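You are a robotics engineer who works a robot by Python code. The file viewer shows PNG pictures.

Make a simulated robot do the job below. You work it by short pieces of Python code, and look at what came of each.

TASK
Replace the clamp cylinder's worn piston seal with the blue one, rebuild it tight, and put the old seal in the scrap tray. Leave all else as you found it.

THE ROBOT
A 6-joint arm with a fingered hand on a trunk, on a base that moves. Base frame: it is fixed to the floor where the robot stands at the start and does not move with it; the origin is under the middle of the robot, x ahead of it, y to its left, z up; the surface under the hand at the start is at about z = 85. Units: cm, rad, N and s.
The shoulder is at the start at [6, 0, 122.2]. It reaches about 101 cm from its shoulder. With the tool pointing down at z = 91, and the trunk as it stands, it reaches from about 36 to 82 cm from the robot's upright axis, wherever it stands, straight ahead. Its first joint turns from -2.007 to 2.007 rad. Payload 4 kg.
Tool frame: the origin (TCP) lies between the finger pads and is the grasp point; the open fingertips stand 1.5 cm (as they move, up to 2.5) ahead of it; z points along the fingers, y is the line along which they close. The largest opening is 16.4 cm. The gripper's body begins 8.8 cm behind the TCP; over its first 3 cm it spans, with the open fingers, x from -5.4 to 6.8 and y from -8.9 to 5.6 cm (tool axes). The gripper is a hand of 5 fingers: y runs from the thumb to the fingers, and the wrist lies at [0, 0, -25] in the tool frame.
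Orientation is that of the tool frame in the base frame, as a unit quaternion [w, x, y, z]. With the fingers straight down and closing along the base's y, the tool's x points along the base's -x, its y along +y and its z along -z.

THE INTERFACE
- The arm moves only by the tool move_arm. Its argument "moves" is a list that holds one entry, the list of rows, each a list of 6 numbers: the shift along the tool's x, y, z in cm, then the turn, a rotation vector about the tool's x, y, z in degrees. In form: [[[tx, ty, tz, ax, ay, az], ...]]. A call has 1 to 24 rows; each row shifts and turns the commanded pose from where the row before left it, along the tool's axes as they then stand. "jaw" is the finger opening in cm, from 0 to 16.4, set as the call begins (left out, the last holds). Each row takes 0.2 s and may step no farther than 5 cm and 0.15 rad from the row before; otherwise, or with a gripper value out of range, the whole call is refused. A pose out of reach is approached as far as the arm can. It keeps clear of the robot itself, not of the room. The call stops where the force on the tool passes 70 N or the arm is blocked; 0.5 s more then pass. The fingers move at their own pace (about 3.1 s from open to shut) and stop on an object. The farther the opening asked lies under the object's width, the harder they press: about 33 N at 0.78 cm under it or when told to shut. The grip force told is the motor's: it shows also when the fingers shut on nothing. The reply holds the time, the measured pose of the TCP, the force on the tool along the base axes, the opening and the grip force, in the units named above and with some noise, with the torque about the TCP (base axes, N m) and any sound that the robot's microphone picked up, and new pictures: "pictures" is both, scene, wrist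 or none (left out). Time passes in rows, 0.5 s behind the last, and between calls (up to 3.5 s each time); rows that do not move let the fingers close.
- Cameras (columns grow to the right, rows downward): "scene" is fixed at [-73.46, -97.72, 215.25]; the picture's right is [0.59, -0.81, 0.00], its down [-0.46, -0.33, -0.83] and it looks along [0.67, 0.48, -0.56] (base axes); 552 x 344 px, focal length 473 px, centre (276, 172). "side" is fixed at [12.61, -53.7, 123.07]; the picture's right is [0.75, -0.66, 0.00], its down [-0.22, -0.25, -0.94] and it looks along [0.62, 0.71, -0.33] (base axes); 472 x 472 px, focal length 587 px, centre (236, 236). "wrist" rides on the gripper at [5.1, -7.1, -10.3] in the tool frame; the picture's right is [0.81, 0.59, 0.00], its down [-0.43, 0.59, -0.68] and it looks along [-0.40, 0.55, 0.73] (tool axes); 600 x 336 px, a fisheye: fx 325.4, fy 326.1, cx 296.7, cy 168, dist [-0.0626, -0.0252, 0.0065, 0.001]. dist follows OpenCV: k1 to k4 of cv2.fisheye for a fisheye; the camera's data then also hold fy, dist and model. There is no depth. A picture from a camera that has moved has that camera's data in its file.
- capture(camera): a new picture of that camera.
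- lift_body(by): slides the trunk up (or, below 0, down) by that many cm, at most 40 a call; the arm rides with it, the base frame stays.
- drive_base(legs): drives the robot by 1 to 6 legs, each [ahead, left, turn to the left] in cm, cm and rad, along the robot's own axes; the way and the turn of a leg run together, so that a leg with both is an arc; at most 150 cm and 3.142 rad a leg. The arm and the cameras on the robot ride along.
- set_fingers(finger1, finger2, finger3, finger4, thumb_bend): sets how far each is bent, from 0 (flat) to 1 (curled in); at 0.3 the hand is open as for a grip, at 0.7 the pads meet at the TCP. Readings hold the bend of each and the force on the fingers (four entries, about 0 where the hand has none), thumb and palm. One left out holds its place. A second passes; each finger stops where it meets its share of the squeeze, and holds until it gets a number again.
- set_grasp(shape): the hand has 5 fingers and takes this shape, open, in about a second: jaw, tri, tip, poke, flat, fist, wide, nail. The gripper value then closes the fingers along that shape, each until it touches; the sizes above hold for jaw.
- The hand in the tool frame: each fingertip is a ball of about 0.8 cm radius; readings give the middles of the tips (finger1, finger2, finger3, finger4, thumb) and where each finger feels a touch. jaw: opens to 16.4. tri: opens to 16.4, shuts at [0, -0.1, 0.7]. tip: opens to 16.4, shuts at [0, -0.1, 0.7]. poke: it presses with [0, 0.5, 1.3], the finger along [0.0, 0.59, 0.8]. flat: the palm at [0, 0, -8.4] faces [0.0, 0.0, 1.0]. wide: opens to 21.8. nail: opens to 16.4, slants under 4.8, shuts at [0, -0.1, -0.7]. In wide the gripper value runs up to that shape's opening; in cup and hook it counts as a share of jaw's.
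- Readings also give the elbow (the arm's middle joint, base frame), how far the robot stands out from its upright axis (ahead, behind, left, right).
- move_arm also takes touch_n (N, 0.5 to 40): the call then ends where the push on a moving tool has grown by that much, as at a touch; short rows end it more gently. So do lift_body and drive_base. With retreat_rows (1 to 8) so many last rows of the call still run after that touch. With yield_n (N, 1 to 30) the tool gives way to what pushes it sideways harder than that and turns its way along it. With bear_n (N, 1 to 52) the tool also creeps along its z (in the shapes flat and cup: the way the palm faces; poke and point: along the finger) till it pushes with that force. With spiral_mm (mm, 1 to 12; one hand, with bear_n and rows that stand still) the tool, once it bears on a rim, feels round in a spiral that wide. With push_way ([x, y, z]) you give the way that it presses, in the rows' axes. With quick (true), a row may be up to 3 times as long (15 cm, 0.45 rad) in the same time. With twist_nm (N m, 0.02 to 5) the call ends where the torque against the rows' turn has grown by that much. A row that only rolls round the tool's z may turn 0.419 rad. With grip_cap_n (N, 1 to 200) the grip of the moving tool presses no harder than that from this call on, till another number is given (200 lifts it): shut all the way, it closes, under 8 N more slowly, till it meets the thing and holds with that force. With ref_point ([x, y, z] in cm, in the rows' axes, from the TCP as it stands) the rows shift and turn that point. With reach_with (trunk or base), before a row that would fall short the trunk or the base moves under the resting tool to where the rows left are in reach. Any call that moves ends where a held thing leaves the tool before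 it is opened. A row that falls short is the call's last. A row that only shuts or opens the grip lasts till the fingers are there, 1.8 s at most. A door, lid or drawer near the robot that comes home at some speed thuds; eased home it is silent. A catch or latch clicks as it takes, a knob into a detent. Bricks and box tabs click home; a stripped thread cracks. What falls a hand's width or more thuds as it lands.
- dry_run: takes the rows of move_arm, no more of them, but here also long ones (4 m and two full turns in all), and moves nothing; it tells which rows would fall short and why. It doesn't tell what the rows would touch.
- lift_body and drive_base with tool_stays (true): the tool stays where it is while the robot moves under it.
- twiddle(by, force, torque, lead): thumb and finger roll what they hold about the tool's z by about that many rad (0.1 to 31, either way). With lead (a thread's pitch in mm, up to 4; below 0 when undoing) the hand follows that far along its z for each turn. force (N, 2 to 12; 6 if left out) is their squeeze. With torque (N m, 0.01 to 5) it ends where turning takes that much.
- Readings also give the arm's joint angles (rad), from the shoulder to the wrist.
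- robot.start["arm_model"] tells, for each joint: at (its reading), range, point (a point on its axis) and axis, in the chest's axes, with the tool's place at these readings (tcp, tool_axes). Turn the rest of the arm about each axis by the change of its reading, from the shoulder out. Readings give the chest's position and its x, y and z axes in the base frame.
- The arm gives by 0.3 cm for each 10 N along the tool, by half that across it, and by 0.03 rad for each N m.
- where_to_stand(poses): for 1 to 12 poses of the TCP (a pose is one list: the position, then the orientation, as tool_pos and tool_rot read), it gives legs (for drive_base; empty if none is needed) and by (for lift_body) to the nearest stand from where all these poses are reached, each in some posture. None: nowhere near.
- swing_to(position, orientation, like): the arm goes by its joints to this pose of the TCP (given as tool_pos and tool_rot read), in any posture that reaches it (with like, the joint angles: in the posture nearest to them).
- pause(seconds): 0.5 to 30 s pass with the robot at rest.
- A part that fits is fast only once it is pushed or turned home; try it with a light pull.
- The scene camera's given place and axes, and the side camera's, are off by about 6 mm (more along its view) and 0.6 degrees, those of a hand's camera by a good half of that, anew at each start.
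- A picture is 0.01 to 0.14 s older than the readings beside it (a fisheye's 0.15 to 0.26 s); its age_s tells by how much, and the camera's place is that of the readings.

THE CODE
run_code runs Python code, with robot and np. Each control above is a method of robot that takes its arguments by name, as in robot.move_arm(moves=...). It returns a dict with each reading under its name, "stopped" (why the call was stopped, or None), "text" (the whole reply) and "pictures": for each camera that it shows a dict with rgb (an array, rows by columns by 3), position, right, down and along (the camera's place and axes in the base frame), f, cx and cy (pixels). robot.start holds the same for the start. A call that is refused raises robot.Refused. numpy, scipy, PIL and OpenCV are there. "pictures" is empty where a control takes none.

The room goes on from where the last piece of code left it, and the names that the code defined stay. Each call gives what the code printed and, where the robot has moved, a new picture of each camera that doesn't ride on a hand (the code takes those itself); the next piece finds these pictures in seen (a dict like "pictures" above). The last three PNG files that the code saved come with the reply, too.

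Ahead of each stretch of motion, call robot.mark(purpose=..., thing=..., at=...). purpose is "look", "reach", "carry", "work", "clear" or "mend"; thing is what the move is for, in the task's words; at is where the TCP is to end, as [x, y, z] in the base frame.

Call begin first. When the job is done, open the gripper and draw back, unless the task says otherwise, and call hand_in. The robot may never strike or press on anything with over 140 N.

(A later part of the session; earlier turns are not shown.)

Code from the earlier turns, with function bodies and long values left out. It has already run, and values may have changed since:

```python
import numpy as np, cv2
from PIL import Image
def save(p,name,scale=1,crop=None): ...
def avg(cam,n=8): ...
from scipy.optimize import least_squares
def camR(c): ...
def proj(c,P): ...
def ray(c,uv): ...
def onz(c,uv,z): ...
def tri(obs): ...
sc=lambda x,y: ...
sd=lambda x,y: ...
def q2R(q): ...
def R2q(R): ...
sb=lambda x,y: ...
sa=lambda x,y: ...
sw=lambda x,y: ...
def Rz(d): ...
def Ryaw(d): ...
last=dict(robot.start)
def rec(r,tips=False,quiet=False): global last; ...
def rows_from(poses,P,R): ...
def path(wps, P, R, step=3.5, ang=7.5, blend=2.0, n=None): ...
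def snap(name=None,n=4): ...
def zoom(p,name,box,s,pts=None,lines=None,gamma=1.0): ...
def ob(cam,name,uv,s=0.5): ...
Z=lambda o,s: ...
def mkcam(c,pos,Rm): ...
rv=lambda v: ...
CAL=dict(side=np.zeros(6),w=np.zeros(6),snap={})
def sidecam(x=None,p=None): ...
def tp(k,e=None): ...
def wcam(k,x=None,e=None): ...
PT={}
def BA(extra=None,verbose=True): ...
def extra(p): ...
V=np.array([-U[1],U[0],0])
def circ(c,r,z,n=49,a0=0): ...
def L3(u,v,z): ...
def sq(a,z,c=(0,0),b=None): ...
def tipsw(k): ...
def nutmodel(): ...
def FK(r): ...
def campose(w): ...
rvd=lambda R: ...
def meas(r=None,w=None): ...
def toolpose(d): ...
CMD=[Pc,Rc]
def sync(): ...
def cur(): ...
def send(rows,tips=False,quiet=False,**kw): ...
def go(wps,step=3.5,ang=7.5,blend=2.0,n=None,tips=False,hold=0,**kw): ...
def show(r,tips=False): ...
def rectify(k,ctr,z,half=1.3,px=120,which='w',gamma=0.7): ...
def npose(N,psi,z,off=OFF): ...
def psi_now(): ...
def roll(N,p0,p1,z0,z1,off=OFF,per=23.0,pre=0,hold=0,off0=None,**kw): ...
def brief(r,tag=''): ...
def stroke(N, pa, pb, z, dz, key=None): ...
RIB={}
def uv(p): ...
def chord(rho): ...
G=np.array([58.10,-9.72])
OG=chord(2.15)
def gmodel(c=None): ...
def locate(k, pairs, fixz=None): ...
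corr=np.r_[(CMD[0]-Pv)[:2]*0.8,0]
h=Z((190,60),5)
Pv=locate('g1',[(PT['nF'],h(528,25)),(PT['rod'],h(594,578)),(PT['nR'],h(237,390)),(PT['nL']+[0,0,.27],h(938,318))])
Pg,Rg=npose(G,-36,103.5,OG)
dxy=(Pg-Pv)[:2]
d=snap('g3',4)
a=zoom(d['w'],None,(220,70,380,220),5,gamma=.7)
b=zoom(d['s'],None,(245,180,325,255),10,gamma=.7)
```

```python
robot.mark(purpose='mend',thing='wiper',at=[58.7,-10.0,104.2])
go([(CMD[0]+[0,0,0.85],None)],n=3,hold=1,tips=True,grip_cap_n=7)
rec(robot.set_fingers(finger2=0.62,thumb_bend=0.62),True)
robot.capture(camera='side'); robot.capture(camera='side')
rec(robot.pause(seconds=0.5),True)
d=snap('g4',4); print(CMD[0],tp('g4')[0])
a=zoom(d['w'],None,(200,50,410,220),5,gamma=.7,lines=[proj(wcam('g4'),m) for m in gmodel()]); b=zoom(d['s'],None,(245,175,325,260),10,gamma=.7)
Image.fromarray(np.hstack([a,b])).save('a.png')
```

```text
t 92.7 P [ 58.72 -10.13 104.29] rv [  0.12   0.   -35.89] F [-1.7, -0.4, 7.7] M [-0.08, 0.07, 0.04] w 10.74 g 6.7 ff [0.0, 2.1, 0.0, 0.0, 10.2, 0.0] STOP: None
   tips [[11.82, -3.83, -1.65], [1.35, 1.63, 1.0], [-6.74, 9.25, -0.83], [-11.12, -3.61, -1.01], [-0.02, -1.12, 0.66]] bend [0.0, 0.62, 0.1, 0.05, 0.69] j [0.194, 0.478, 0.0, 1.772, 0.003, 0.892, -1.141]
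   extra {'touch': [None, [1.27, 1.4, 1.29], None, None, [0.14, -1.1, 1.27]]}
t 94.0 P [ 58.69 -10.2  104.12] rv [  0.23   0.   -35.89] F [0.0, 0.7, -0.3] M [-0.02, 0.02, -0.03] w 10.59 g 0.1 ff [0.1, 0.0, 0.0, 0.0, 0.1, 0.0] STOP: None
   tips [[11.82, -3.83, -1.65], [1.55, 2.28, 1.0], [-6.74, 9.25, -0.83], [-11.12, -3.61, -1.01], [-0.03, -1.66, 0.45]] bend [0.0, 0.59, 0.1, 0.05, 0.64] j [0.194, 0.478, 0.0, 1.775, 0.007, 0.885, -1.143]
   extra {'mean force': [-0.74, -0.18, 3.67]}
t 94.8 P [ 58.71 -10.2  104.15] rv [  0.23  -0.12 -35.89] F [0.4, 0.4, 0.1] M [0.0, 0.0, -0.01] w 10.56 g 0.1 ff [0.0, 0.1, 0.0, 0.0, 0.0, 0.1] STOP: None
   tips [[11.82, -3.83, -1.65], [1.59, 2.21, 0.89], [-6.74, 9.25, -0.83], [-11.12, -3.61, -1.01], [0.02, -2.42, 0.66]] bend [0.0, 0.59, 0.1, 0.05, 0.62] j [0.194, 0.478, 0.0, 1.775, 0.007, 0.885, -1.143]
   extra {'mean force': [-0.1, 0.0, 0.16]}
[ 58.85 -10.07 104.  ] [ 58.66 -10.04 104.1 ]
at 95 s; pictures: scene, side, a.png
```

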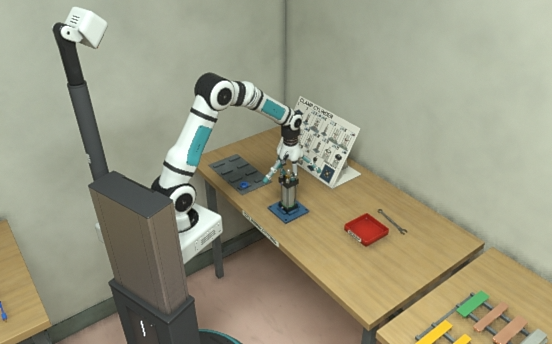

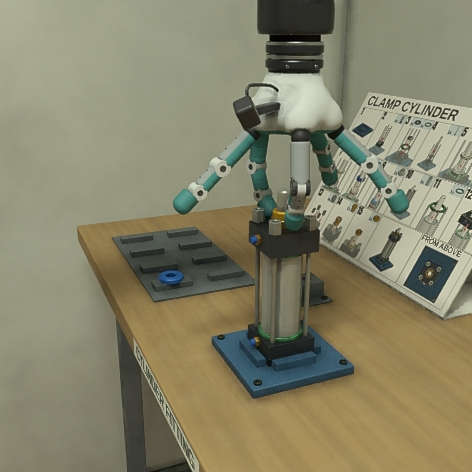

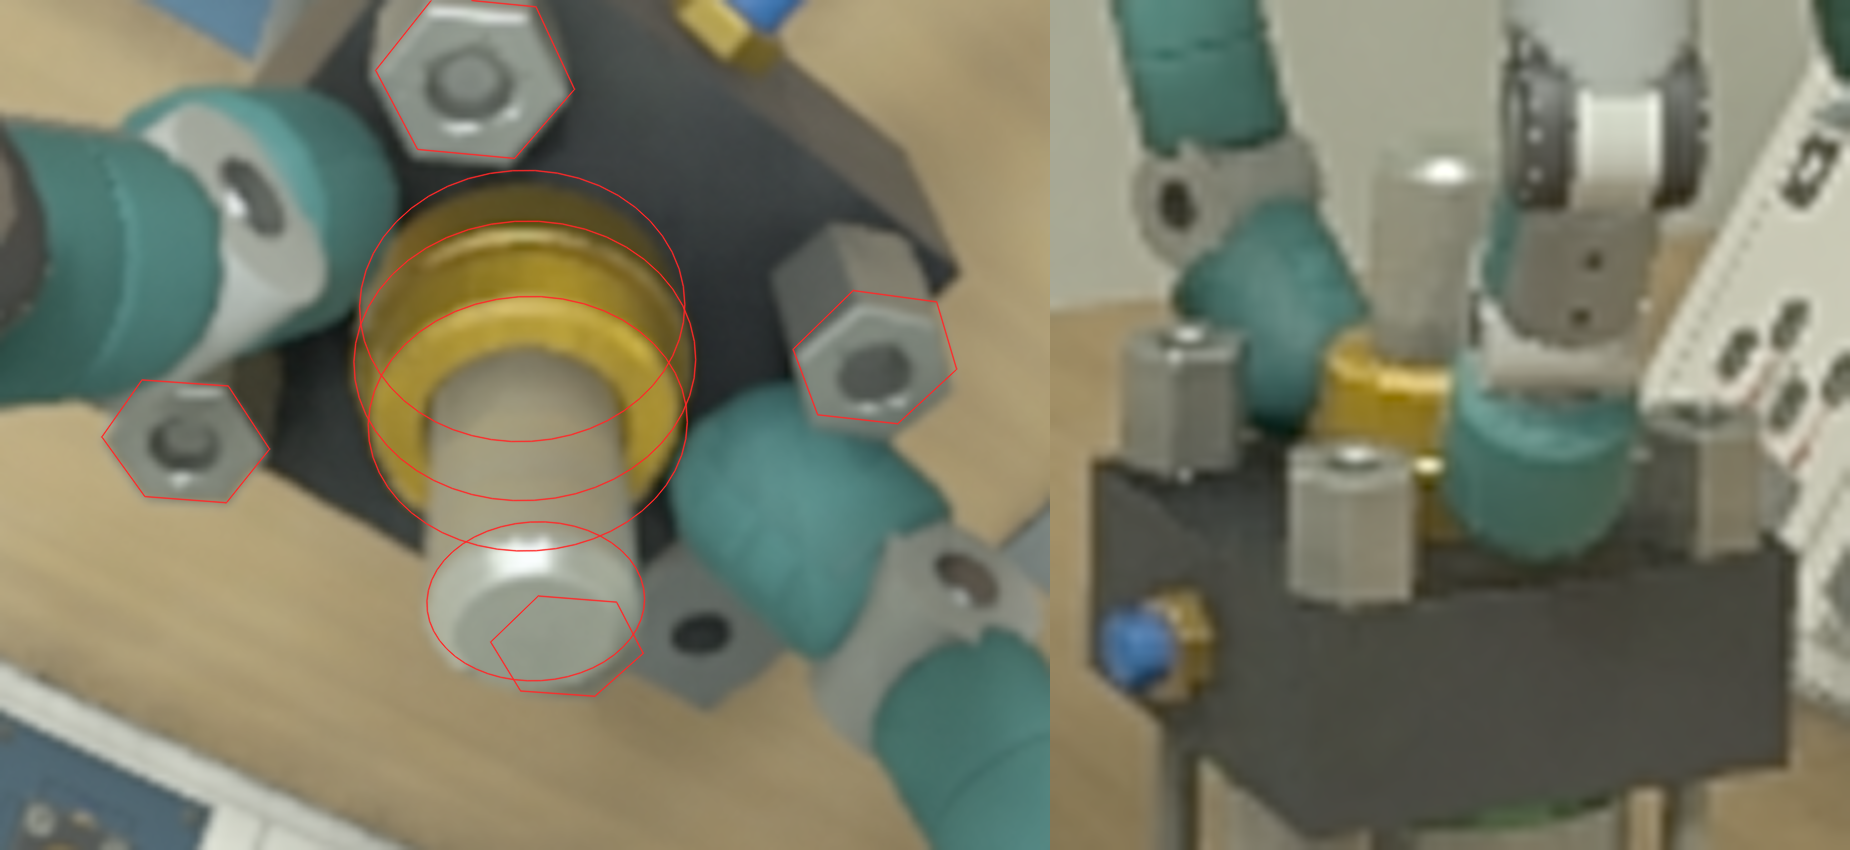

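```python
robot.mark(purpose='reach',thing='wiper',at=[58.7,-9.95,104.4])
go([(CMD[0]+[0,0.05,0.38],None)],n=2)
rec(robot.set_fingers(finger2=0.685,thumb_bend=0.675),True)
rec(robot.pause(seconds=0.5),True)
d=snap('g5',2)
a=zoom(d['w'],None,(220,70,380,220),4,gamma=.7); b=zoom(d['s'],None,(245,175,325,250),8,gamma=.7)
Image.fromarray(np.hstack([a,b])).save('a.png')
```

```text
t 95.7 P [ 58.72 -10.08 104.4 ] rv [  0.23  -0.12 -35.89] F [-0.4, 0.4, 0.1] M [-0.03, -0.02, 0.02] w 10.56 g 0.0 ff [0.0, 0.1, 0.0, 0.1, 0.1, 0.0] STOP: None
t 97.0 P [ 58.75 -10.1  104.45] rv [  0.23  -0.12 -35.89] F [-0.9, -0.2, 0.4] M [0.01, 0.04, -0.01] w 10.68 g 0.9 ff [0.1, 1.1, 0.1, 0.0, 1.6, 0.0] STOP: None
   tips [[11.82, -3.83, -1.65], [1.28, 1.82, 0.8], [-6.74, 9.25, -0.83], [-11.12, -3.61, -1.01], [0.02, -1.59, 0.76]] bend [0.0, 0.63, 0.1, 0.05, 0.67] j [0.194, 0.473, 0.0, 1.773, 0.007, 0.892, -1.143]
   extra {'mean force': [-0.3, -0.06, 0.23], 'touch': [None, [1.07, 1.21, 0.73], None, None, [0.13, -1.05, 0.74]]}
t 97.5 P [ 58.73 -10.12 104.43] rv [  0.23  -0.12 -35.89] F [-0.8, -0.2, 0.6] M [0.03, 0.0, -0.03] w 10.71 g 2.1 ff [0.0, 1.4, 0.1, 0.0, 2.0, 0.0] STOP: None
   tips [[11.82, -3.83, -1.65], [1.29, 1.85, 0.93], [-6.74, 9.25, -0.83], [-11.12, -3.61, -1.01], [-0.01, -1.29, 0.65]] bend [0.0, 0.62, 0.1, 0.05, 0.67] j [0.194, 0.473, 0.0, 1.773, 0.007, 0.892, -1.143]
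   extra {'mean force': [-0.78, -0.85, 0.2], 'touch': [None, [1.03, 1.37, 0.78], None, None, [0.05, -0.89, 0.74]]}
at 97 s; pictures: scene, side, a.png
```

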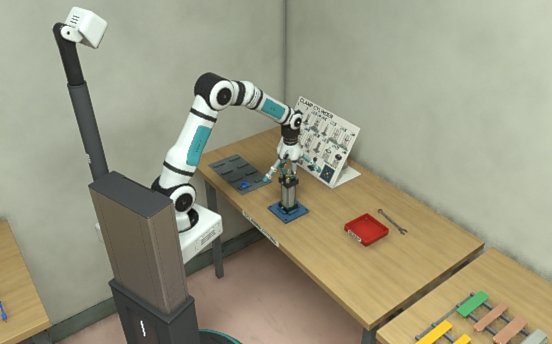

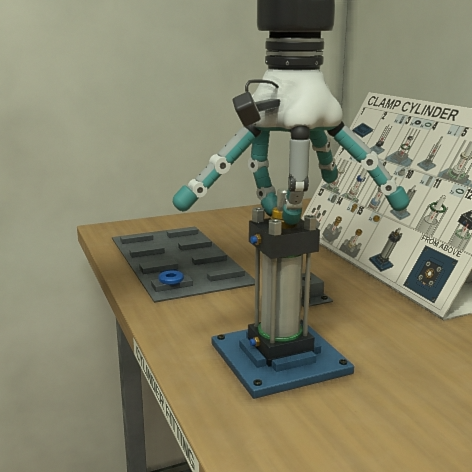

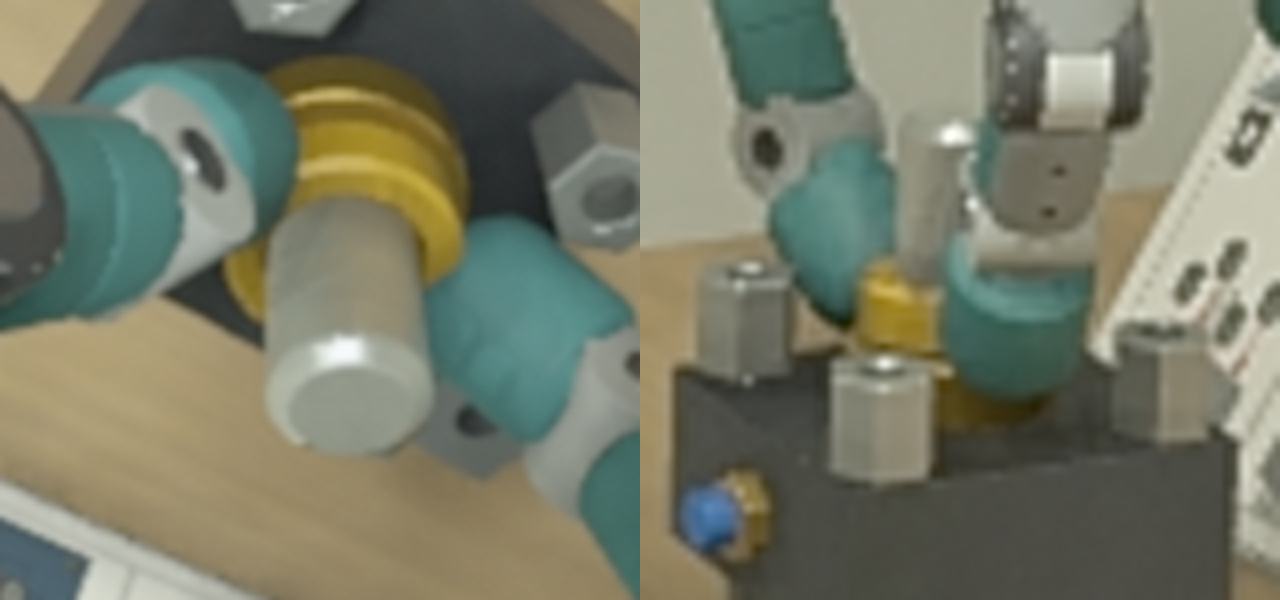

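```python
robot.mark(purpose='carry',thing='wiper',at=[64.7,29.9,88])
go([(CMD[0]+[0,0,1.5],None)],step=0.5,tips=True)
d=snap('g6',2)
a=zoom(d['w'],None,(220,70,380,220),4,gamma=.7); b=zoom(d['s'],None,(245,165,325,240),8,gamma=.7)
Image.fromarray(np.hstack([a,b])).save('a.png')
```

```text
t 98.8 P [ 58.74 -10.08 105.93] rv [  0.23  -0.12 -35.89] F [-1.0, -0.5, -0.2] M [0.03, -0.02, -0.01] w 10.73 g 1.2 ff [0.1, 1.2, 0.1, 0.1, 1.4, 0.0] STOP: None
   tips [[11.82, -3.83, -1.65], [1.22, 1.69, 1.03], [-6.74, 9.25, -0.83], [-11.12, -3.61, -1.01], [0.02, -1.4, 0.7]] bend [0.0, 0.62, 0.1, 0.05, 0.67] j [0.194, 0.449, 0.0, 1.768, 0.007, 0.922, -1.143]
   extra {'touch': [None, [1.09, 1.33, 0.91], None, None, [0.18, -0.97, 0.71]]}
at 99 s; pictures: scene, side, a.png
```

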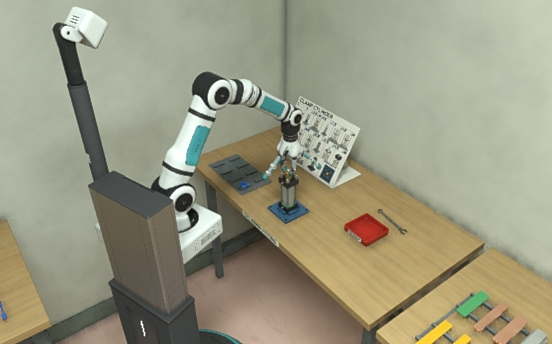

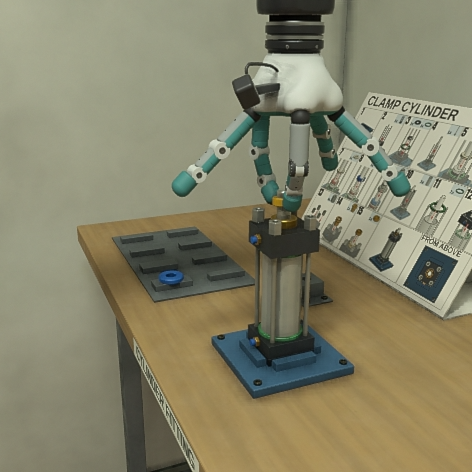

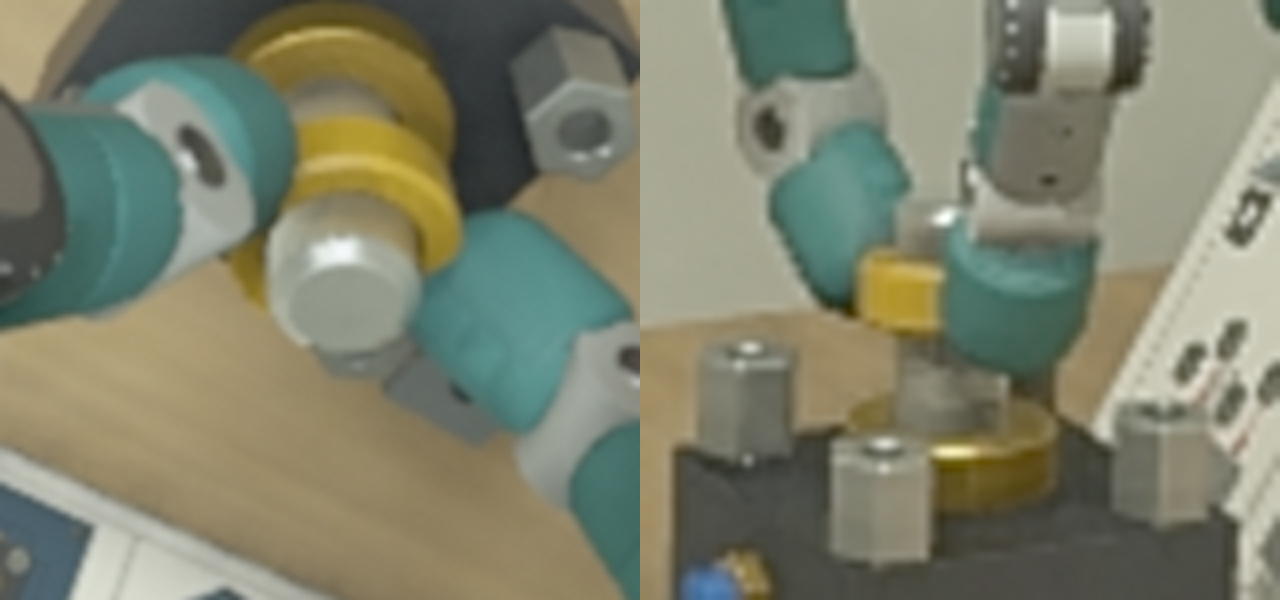

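```python
rec(robot.set_fingers(finger1=0.66,finger3=0.695),True)
rec(robot.pause(seconds=4.5),True)
rec(robot.pause(seconds=0.5),True)
d=snap('g7',2)
a=zoom(d['w'],None,(220,70,380,220),4,gamma=.7); b=zoom(d['s'],None,(245,165,325,240),8,gamma=.7)
Image.fromarray(np.hstack([a,b])).save('a.png')
```

```text
t 100.1 P [ 58.74 -10.07 105.93] rv [  0.23  -0.12 -35.89] F [0.2, 0.2, -0.2] M [0.0, -0.02, -0.01] w 8.99 g 1.2 ff [0.0, 1.0, 0.0, 0.0, 1.1, 0.1] STOP: None
   tips [[10.25, -3.27, -0.24], [1.18, 1.75, 0.97], [-5.71, 7.91, 0.08], [-11.12, -3.61, -1.01], [0.0, -1.45, 0.8]] bend [0.14, 0.62, 0.24, 0.05, 0.68] j [0.194, 0.449, 0.0, 1.768, 0.007, 0.922, -1.143]
   extra {'mean force': [-0.19, -0.18, -0.15], 'touch': [None, [1.1, 1.34, 0.99], None, None, [0.16, -1.16, 0.85]]}
t 104.7 P [ 58.74 -10.06 105.92] rv [  0.23  -0.12 -35.89] F [-0.1, 0.2, -0.9] M [0.02, 0.03, -0.01] w 8.9 g 0.9 ff [0.0, 1.0, 0.1, 0.0, 1.1, 0.0] STOP: None
   tips [[10.2, -3.26, -0.24], [1.18, 1.75, 0.97], [-5.66, 7.71, 0.19], [-11.12, -3.61, -1.01], [0.0, -1.45, 0.8]] bend [0.16, 0.62, 0.26, 0.05, 0.68] j [0.194, 0.449, 0.0, 1.768, 0.007, 0.922, -1.143]
   extra {'mean force': [-0.08, -0.16, 0.02], 'touch': [None, [1.11, 1.23, 1.04], None, None, [0.13, -1.1, 0.86]]}
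t 105.2 P [ 58.74 -10.07 105.92] rv [  0.23  -0.12 -35.89] F [-0.3, -0.4, -0.1] M [-0.03, 0.0, 0.0] w 8.9 g 1.0 ff [0.0, 1.0, 0.0, 0.1, 1.2, 0.0] STOP: None
   tips [[10.2, -3.26, -0.24], [1.18, 1.75, 0.97], [-5.66, 7.71, 0.19], [-11.12, -3.61, -1.01], [0.0, -1.45, 0.8]] bend [0.16, 0.62, 0.26, 0.05, 0.68] j [0.194, 0.449, 0.0, 1.768, 0.007, 0.922, -1.143]
   extra {'mean force': [-0.13, -0.27, 0.38], 'touch': [None, [1.13, 1.17, 1.03], None, None, [0.14, -1.08, 0.93]]}
at 105 s; pictures: scene, side, a.png
```

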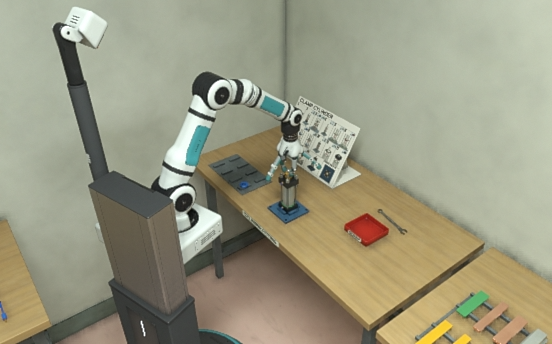

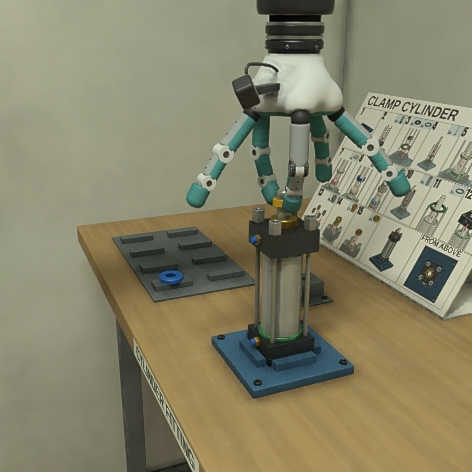

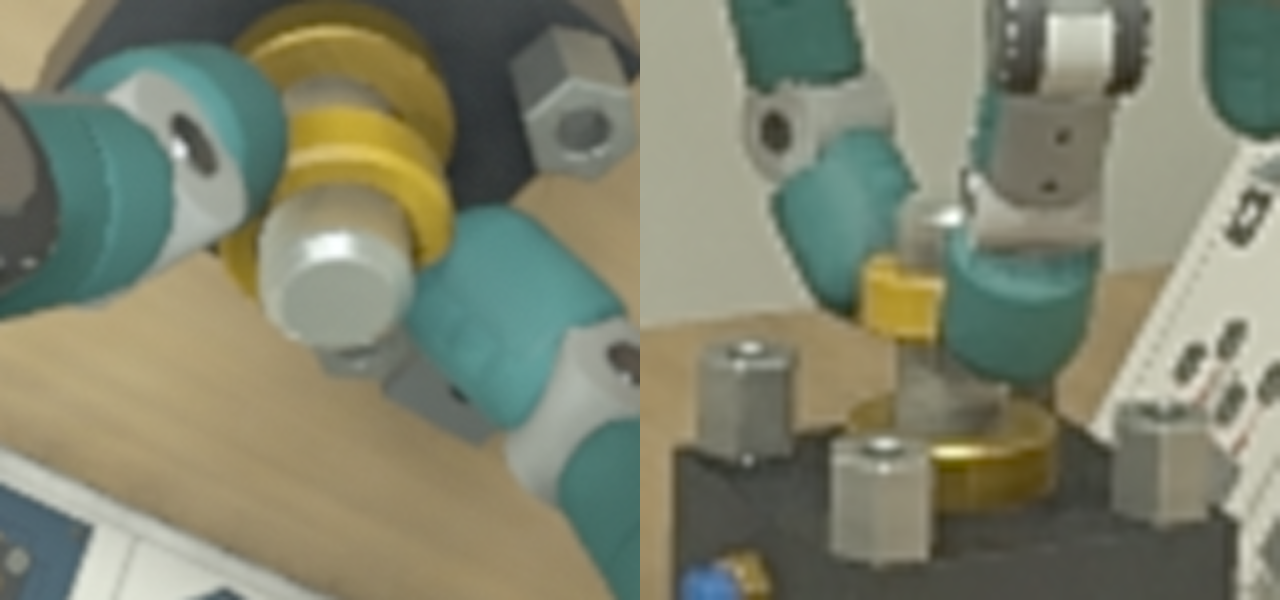

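```python
rec(robot.set_fingers(finger1=0.66,finger3=0.695),True)
for i in range(3):
    if last['bend'][2]>0.62: break
    b=last['bend'][2]
    rec(robot.set_fingers(finger1=0.66,finger3=0.695),True)
    if last['bend'][2]-b<0.02: break
d=snap('g8',2)
a=zoom(d['w'],None,(220,70,380,220),4,gamma=.7); b=zoom(d['s'],None,(245,165,325,240),8,gamma=.7)
Image.fromarray(np.hstack([a,b])).save('a.png')
```

```text
t 106.4 P [ 58.73 -10.08 105.95] rv [  0.23  -0.12 -35.89] F [0.3, -0.9, 1.8] M [0.02, -0.02, 0.0] w 7.42 g 2.3 ff [0.0, 1.9, 0.1, 0.0, 2.3, 0.0] STOP: None
   tips [[8.83, -2.97, 0.59], [1.2, 1.78, 1.09], [-4.64, 6.41, 0.65], [-11.12, -3.61, -1.01], [-0.04, -1.42, 0.7]] bend [0.28, 0.62, 0.35, 0.05, 0.67] j [0.194, 0.449, 0.0, 1.766, 0.009, 0.923, -1.143]
   extra {'mean force': [-0.22, -0.08, 0.38], 'touch': [None, [1.08, 1.32, 1.01], None, None, [0.09, -1.0, 0.73]]}
t 107.4 P [ 58.73 -10.08 105.94] rv [  0.23  -0.12 -35.89] F [-0.4, -0.4, -0.2] M [0.04, 0.0, -0.01] w 6.19 g 1.9 ff [0.1, 1.6, 0.1, 0.1, 2.2, 0.0] STOP: None
   tips [[7.59, -2.4, 1.0], [1.27, 1.79, 1.2], [-4.35, 5.95, 1.06], [-11.12, -3.61, -1.01], [-0.04, -1.42, 0.7]] bend [0.35, 0.61, 0.38, 0.05, 0.67] j [0.194, 0.449, 0.0, 1.768, 0.007, 0.923, -1.143]
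   extra {'mean force': [-0.04, -0.19, 0.43], 'touch': [None, [1.09, 1.21, 1.11], None, None, [0.04, -1.0, 0.77]]}
t 108.4 P [ 58.73 -10.07 105.93] rv [  0.23  -0.12 -35.89] F [-0.5, -0.2, 1.1] M [-0.02, 0.03, -0.02] w 4.92 g 2.1 ff [0.1, 1.4, 0.0, 0.0, 1.8, 0.0] STOP: None
   tips [[6.35, -2.19, 1.31], [1.18, 1.71, 1.22], [-3.67, 5.07, 1.16], [-11.12, -3.61, -1.01], [-0.02, -1.34, 0.72]] bend [0.4, 0.61, 0.43, 0.05, 0.68] j [0.194, 0.449, 0.0, 1.768, 0.007, 0.923, -1.143]
   extra {'mean force': [-0.1, -0.1, 0.32], 'touch': [None, [1.15, 1.26, 1.05], None, None, [0.15, -1.07, 0.82]]}
t 109.7 P [ 58.73 -10.08 105.94] rv [  0.23  -0.12 -35.89] F [-0.8, 0.9, 0.3] M [0.03, -0.03, -0.03] w 3.29 g 1.8 ff [0.0, 2.0, 0.1, 0.0, 2.4, 0.0] STOP: None
   tips [[4.65, -1.53, 1.25], [1.18, 1.71, 1.22], [-2.87, 3.92, 1.23], [-11.12, -3.61, -1.01], [0.05, -1.46, 0.68]] bend [0.48, 0.61, 0.49, 0.05, 0.67] j [0.194, 0.449, 0.0, 1.768, 0.009, 0.923, -1.143]
   extra {'mean force': [-0.17, -0.1, 0.43], 'touch': [None, [1.11, 1.25, 1.22], None, None, [0.02, -1.01, 0.77]]}
at 110 s; pictures: scene, side, a.png
```

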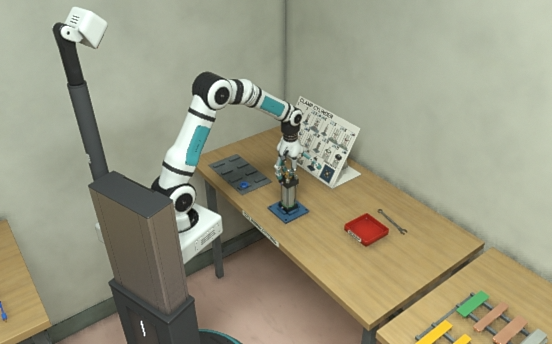

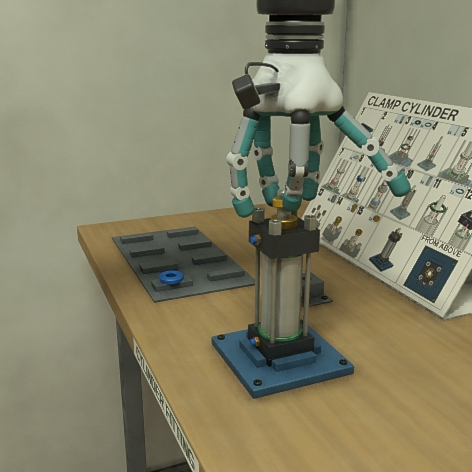

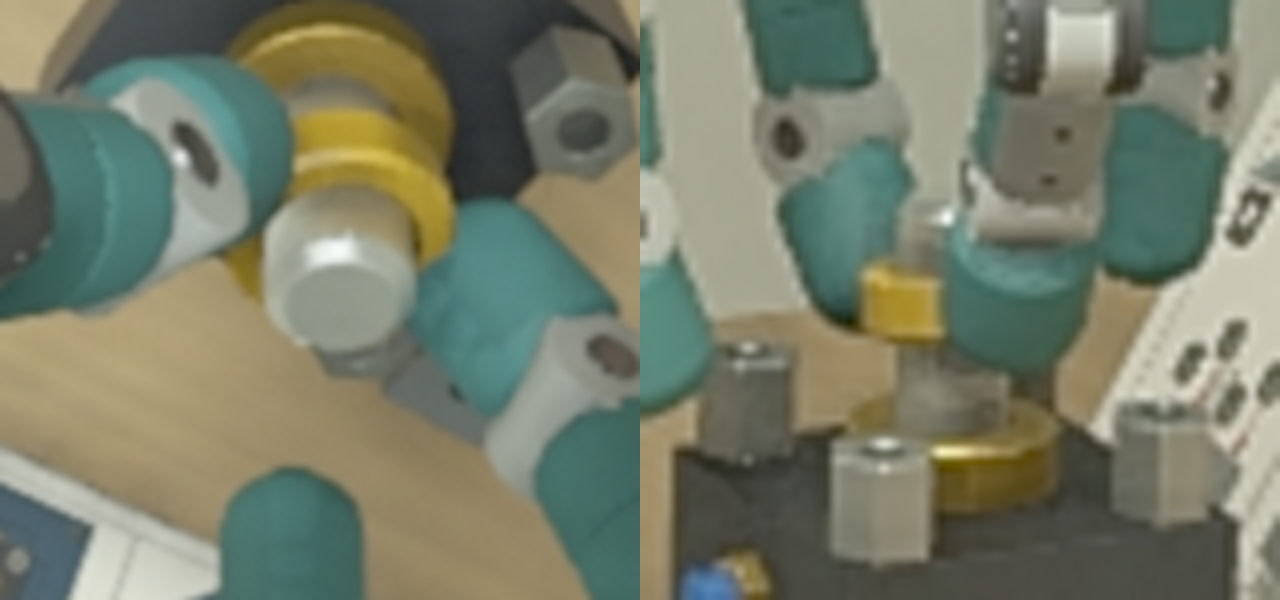

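```python
for i in range(4):
    rec(robot.set_fingers(finger1=0.66,finger3=0.695),True)
    f=last['finger forces']
    if f[0]>0.4 and f[2]>0.4: break
d=snap('g9',2)
a=zoom(d['w'],None,(220,70,380,220),4,gamma=.7); b=zoom(d['s'],None,(245,165,325,240),8,gamma=.7)
Image.fromarray(np.hstack([a,b])).save('a.png')
```

```text
t 110.6 P [ 58.73 -10.07 105.94] rv [  0.23  -0.12 -35.89] F [-0.7, -0.6, 0.2] M [0.01, -0.01, 0.0] w 2.13 g 2.4 ff [0.1, 1.9, 0.1, 0.0, 2.2, 0.0] STOP: None
   tips [[3.61, -1.16, 1.05], [1.18, 1.71, 1.22], [-2.41, 3.2, 1.35], [-11.12, -3.61, -1.01], [0.05, -1.46, 0.68]] bend [0.54, 0.61, 0.53, 0.05, 0.67] j [0.194, 0.449, 0.0, 1.768, 0.009, 0.923, -1.143]
   extra {'mean force': [-0.18, -0.15, 0.19], 'touch': [None, [1.11, 1.29, 1.19], None, None, [0.09, -1.02, 0.86]]}
t 111.5 P [ 58.73 -10.07 105.93] rv [  0.23  -0.12 -35.89] F [0.3, 0.2, -0.2] M [0.0, 0.02, -0.02] w 1.3 g 2.5 ff [0.0, 1.8, 0.1, 0.0, 2.1, 0.1] STOP: None
   tips [[2.69, -0.93, 0.99], [1.18, 1.71, 1.22], [-1.88, 2.6, 1.16], [-11.12, -3.61, -1.01], [-0.03, -1.51, 0.76]] bend [0.59, 0.61, 0.57, 0.05, 0.67] j [0.194, 0.449, 0.0, 1.768, 0.009, 0.923, -1.143]
   extra {'mean force': [0.03, -0.02, 0.15], 'touch': [None, [1.04, 1.24, 1.23], None, None, [0.12, -1.02, 0.79]]}
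t 112.5 P [ 58.73 -10.06 105.92] rv [  0.23  -0.12 -35.89] F [-0.3, 0.2, -0.5] M [0.02, -0.01, -0.01] w 0.81 g 2.8 ff [1.5, 2.2, 0.1, 0.1, 2.5, 0.0] STOP: None
   tips [[2.25, -0.73, 0.84], [1.21, 1.76, 1.15], [-1.36, 1.91, 1.06], [-11.12, -3.61, -1.01], [-0.08, -1.4, 0.66]] bend [0.62, 0.61, 0.61, 0.05, 0.67] j [0.194, 0.449, 0.0, 1.768, 0.009, 0.922, -1.143]
   extra {'mean force': [-0.03, -0.12, -0.14], 'touch': [[1.52, -0.4, 0.89], [0.96, 1.26, 1.17], None, None, [0.12, -0.97, 0.69]]}
t 113.6 P [ 58.73 -10.06 105.93] rv [  0.23  -0.12 -35.89] F [-0.3, -0.7, 0.4] M [-0.01, -0.01, -0.03] w 0.79 g 3.9 ff [2.0, 1.5, 1.6, 0.0, 3.0, 0.0] STOP: None
   tips [[2.13, -0.91, 0.88], [1.14, 1.68, 1.21], [-1.1, 1.46, 0.94], [-11.12, -3.61, -1.01], [0.07, -1.52, 0.74]] bend [0.62, 0.61, 0.64, 0.05, 0.67] j [0.194, 0.449, 0.0, 1.768, 0.007, 0.923, -1.143]
   extra {'mean force': [-0.46, 0.2, 0.14], 'touch': [[1.5, -0.65, 0.92], [1.03, 1.15, 1.22], [-0.57, 0.93, 0.87], None, [0.05, -1.17, 0.81]]}
at 114 s; pictures: scene, side, a.png
```

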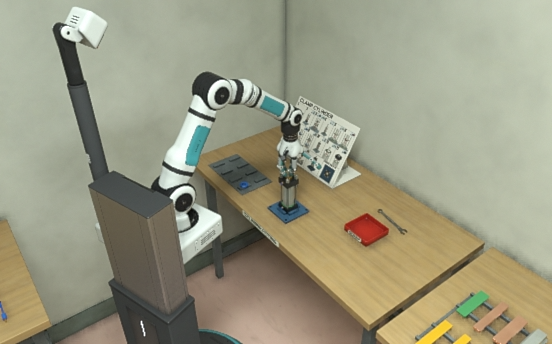

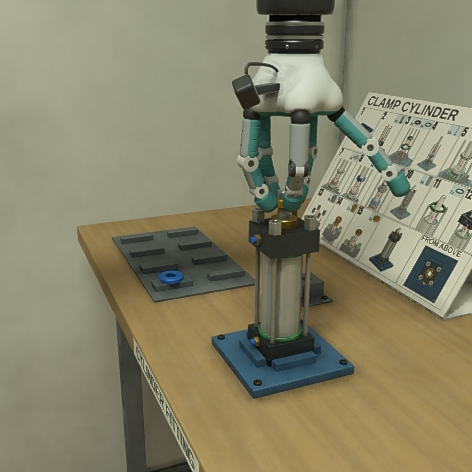

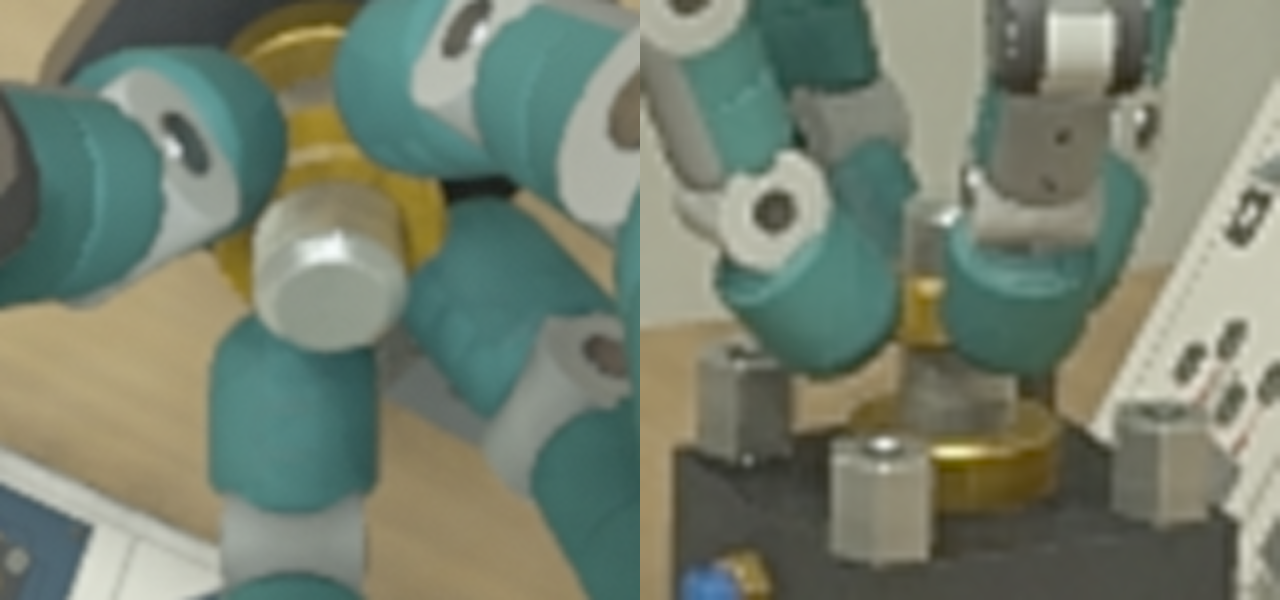

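```python
OW=np.array([0.42,0.1,0]); PC=RIB['C'][:2].copy()
Pw,Rw=npose(PC,0,89.3,OW); P,R=cur()
robot.mark(purpose='carry',thing='wiper',at=[float(Pw[0]),float(Pw[1]),87.8])
poses=path([(P+[0,0,2.2],None)],P,R,step=0.7,n=4)
poses+=path([(P+[0.3,2,5],None),((60.5,6,109),Ryaw(-22)),(Pw+[0,0,4],Rw),(Pw,Rw)],*poses[-1],step=3.2,blend=3)
print(len(poses)); rows=rows_from(poses,P,R)
send(rows[:24],tips=True)
if len(rows)>24: send(rows[24:],tips=True)
d=snap('w0',4); print(CMD[0],tp('w0')[0])
def ribmodel(ks='ABCDFGH'): return [sq(2.92,86.35,uv(RIB[k]),1.22 if k in'AB' else .72) for k in ks]
zoom(d['w'],'a.png',(130,0,470,260),3,gamma=.7,lines=[proj(wcam('w0'),m) for m in ribmodel()]); zoom(d['s'],'b.png',(95,195,215,285),8,gamma=.7,lines=[proj(sidecam(),m) for m in ribmodel()],pts=proj(sidecam(),tipsw('w0')));
```

```text
21
t 118.2 P [64.88 29.79 89.37] rv [ 0.34 -0.23  0.23] F [0.2, 0.5, -0.2] M [0.0, -0.01, 0.01] w 0.78 g 4.1 ff [2.0, 1.4, 1.9, 0.0, 3.2, 0.0] STOP: None
   tips [[2.09, -0.69, 0.88], [1.14, 1.68, 1.21], [-1.06, 1.33, 1.01], [-11.12, -3.61, -1.01], [0.05, -1.39, 0.64]] bend [0.62, 0.61, 0.64, 0.05, 0.67] j [-0.464, 1.011, 0.0, 1.257, 0.007, 0.864, -1.114]
   extra {'touch': [[1.54, -0.55, 0.91], [1.05, 1.33, 1.21], [-0.55, 0.91, 0.83], None, [0.12, -1.0, 0.78]]}
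[65.1  29.81 89.3 ] [64.76 29.88 89.52]
at 118 s; pictures: scene, side, a.png, b.png
```

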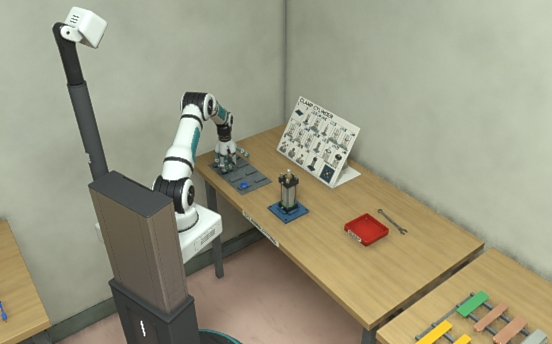

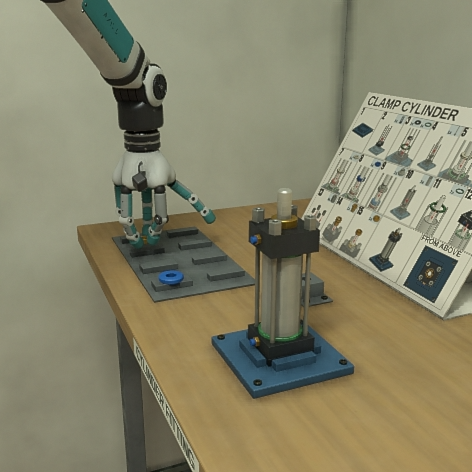

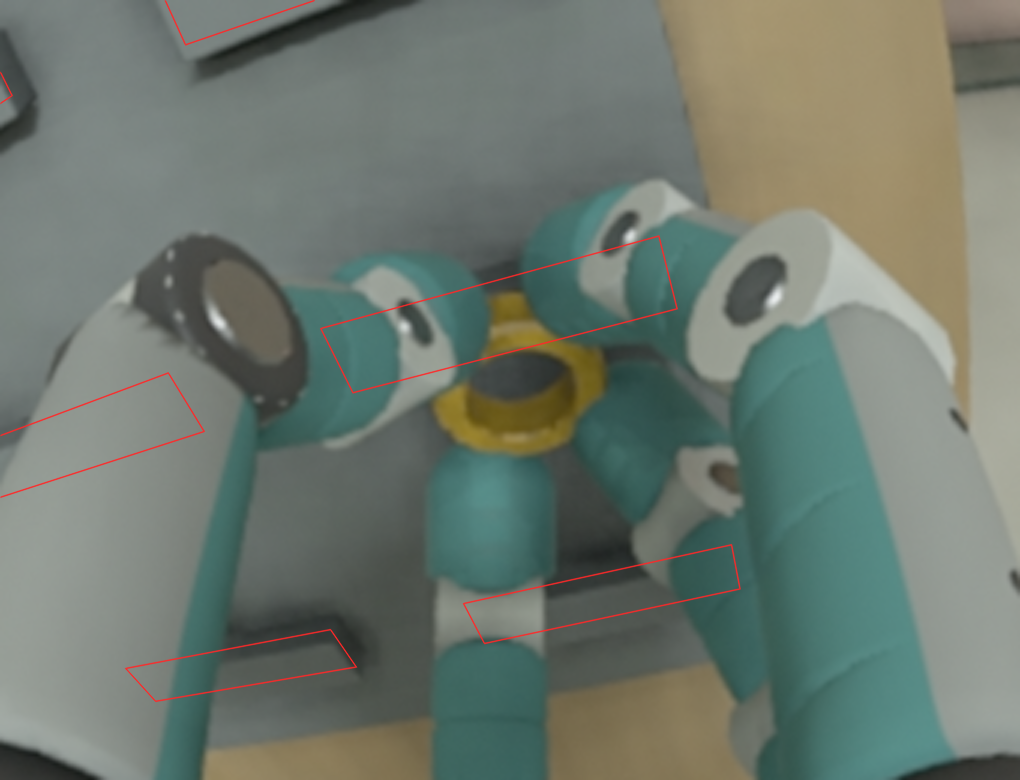

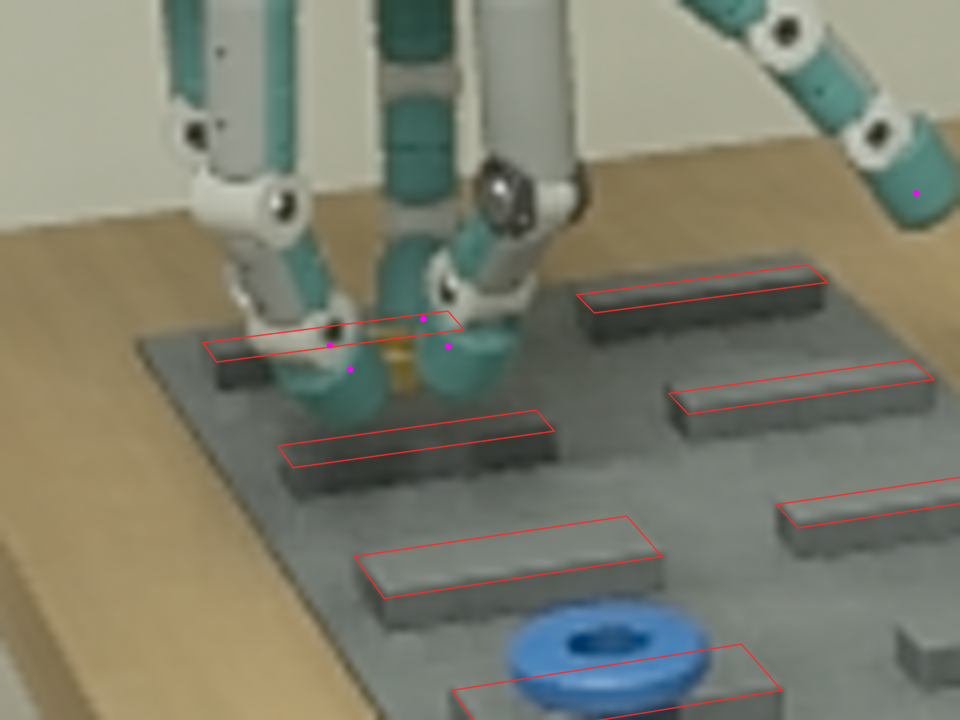

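```python
print(last['time_s'],CMD[0],last['finger forces'])
corr=np.array([0.25,0.0,0])
r=go([(CMD[0]+corr+[0,0,-1.1],None)],step=0.6,n=2)
r=send([[0,0,0.12,0,0,0]]*8,touch_n=1.5,tips=True)
print(CMD[0],meas()[0])
d=snap('w1',3)
a=zoom(d['w'],None,(220,70,380,220),4,gamma=.7); b=zoom(d['s'],None,(110,210,190,285),8,gamma=.7)
Image.fromarray(np.hstack([a,b])).save('a.png')
```

```text
118.2 [65.1  29.81 89.3 ] [2.0, 1.4, 1.9, 0.0, 3.2, 0.0]
t 119.1 P [65.15 29.8  88.62] rv [ 0.34 -0.23  0.23] F [-1.5, 0.5, 3.1] M [0.09, 0.1, 0.04] w 0.79 g 5.0 ff [2.0, 4.5, 1.4, 0.0, 1.9, 0.0] STOP: None
   extra {'touch': [[1.47, -0.59, 0.87], [1.48, 1.4, 1.81], [-0.56, 0.86, 0.89], None, [0.19, -1.09, 0.78]]}
t 119.9 P [65.08 29.71 88.6 ] rv [ 0.23 -0.11  0.23] F [-0.4, -0.5, -0.4] M [-0.02, 0.0, 0.01] w 0.77 g 3.2 ff [1.8, 0.8, 1.5, 0.0, 1.8, 0.1] STOP: stopped in row 1: the force on the tool changed by as much as was asked; the commanded pose now lies on the row's line, as far along as the tool got
   tips [[2.21, -0.84, 0.82], [1.16, 1.68, 1.25], [-1.06, 1.33, 1.01], [-11.12, -3.61, -1.01], [-0.05, -1.52, 0.73]] bend [0.62, 0.61, 0.64, 0.05, 0.67] j [-0.464, 1.04, 0.0, 1.229, 0.005, 0.866, -1.114]
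   extra {'touch': [[1.57, -0.64, 0.9], [0.99, 1.22, 1.13], [-0.58, 0.85, 1.01], None, [0.2, -1.07, 0.83]], 'stopped in row 1': "the force on the tool changed by as much as was asked; the commanded pose now lies on the row's line, as far along as the tool got"}
[65.07 29.86 88.55] [65.07 29.86 88.55]
at 120 s; pictures: scene, side, a.png
```

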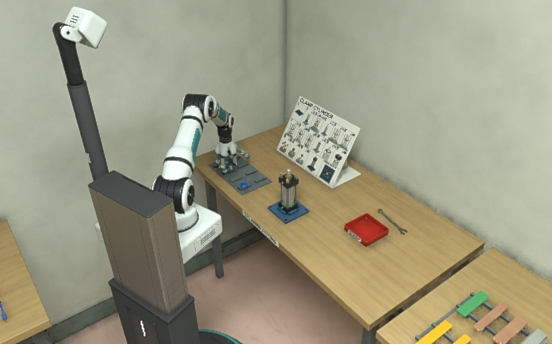

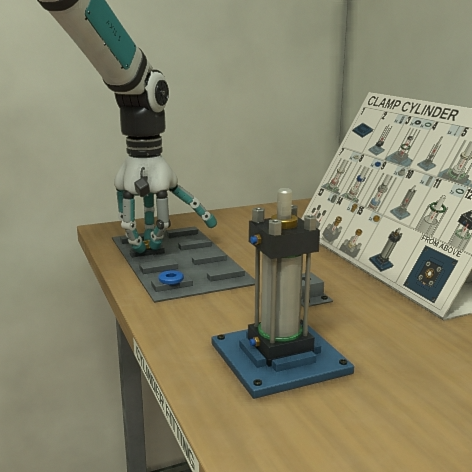

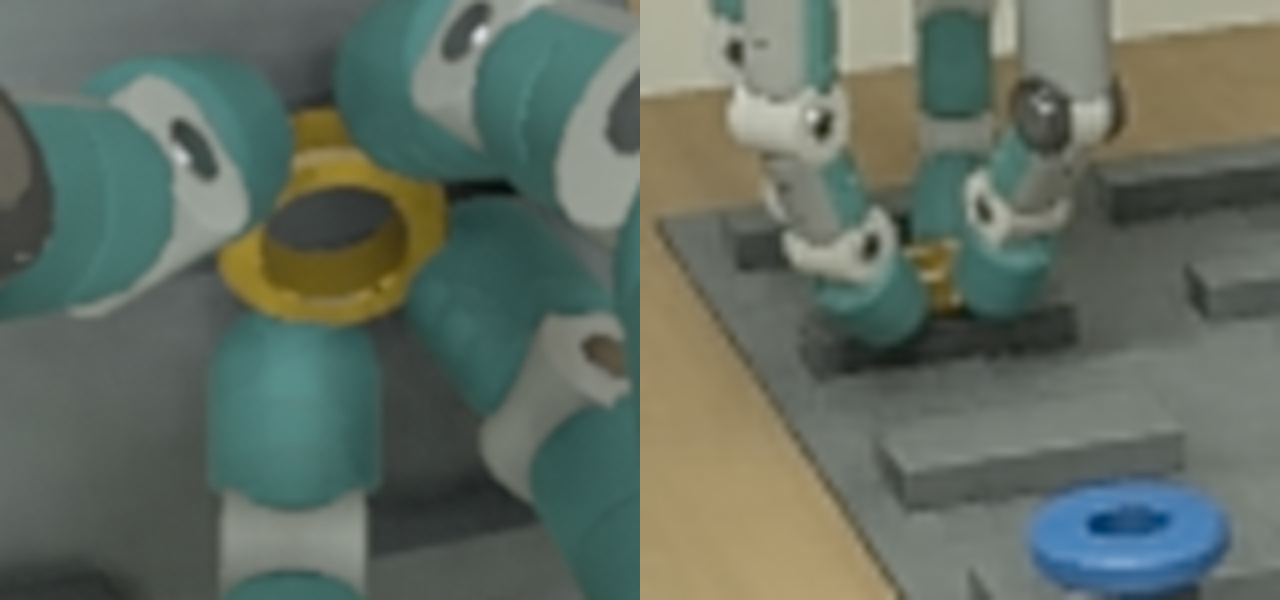

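```python
go([(CMD[0]+0.2*V,None)],n=1)
r=send([[0,0,0.1,0,0,0]]*8,touch_n=2.0,tips=True)
print(CMD[0])
robot.mark(purpose='clear',thing='wiper',at=[65.1,30.0,95])
rec(robot.set_fingers(finger1=0.55,finger2=0.56,finger3=0.58,thumb_bend=0.6),True)
d=snap('w2',3)
a=zoom(d['w'],None,(200,60,400,210),4,gamma=.7); b=zoom(d['s'],None,(110,210,190,285),8,gamma=.7)
Image.fromarray(np.hstack([a,b])).save('a.png')
```

```text
t 121.0 P [65.15 29.92 88.65] rv [ 0.23 -0.11  0.23] F [0.1, -0.4, 0.2] M [0.0, 0.01, -0.02] w 0.75 g 3.4 ff [2.0, 0.9, 1.9, 0.0, 2.4, 0.0] STOP: None
   extra {'touch': [[1.53, -0.45, 0.84], [1.02, 1.21, 1.18], [-0.61, 0.85, 0.89], None, [0.13, -1.08, 0.73]]}
t 123.3 P [65.29 30.02 88.19] rv [ 0.23 -0.11  0.23] F [0.2, -0.1, 1.2] M [0.01, 0.0, 0.0] w 0.74 g 4.1 ff [2.2, 1.1, 2.1, 0.0, 2.7, 0.0] STOP: stopped in row 8: the force on the tool changed by as much as was asked; the commanded pose now lies on the row's line, as far along as the tool got
   tips [[2.11, -0.63, 0.92], [1.25, 1.78, 1.16], [-1.06, 1.33, 1.01], [-11.12, -3.61, -1.01], [-0.02, -1.47, 0.58]] bend [0.62, 0.61, 0.64, 0.05, 0.66] j [-0.464, 1.051, 0.0, 1.22, 0.005, 0.864, -1.114]
   extra {'touch': [[1.54, -0.59, 0.92], [1.05, 1.2, 1.25], [-0.58, 0.95, 0.89], None, [0.07, -1.1, 0.69]], 'stopped in row 8': "the force on the tool changed by as much as was asked; the commanded pose now lies on the row's line, as far along as the tool got"}
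[65.22 30.07 88.16]
t 124.5 P [65.21 29.86 88.09] rv [ 0.23 -0.11  0.23] F [0.9, -0.7, -0.1] M [0.02, 0.0, 0.02] w 1.78 g 0.0 ff [0.0, 0.0, 0.0, 0.0, 0.0, 0.1] STOP: None
   tips [[2.67, -0.92, 0.92], [1.64, 2.2, 1.18], [-1.39, 1.91, 0.95], [-11.12, -3.61, -1.01], [0.03, -2.71, 0.67]] bend [0.59, 0.59, 0.61, 0.05, 0.61] j [-0.466, 1.049, 0.0, 1.223, 0.005, 0.86, -1.112]
   extra {'mean force': [0.11, -0.07, 0.45]}
at 124 s; pictures: scene, side, a.png
```

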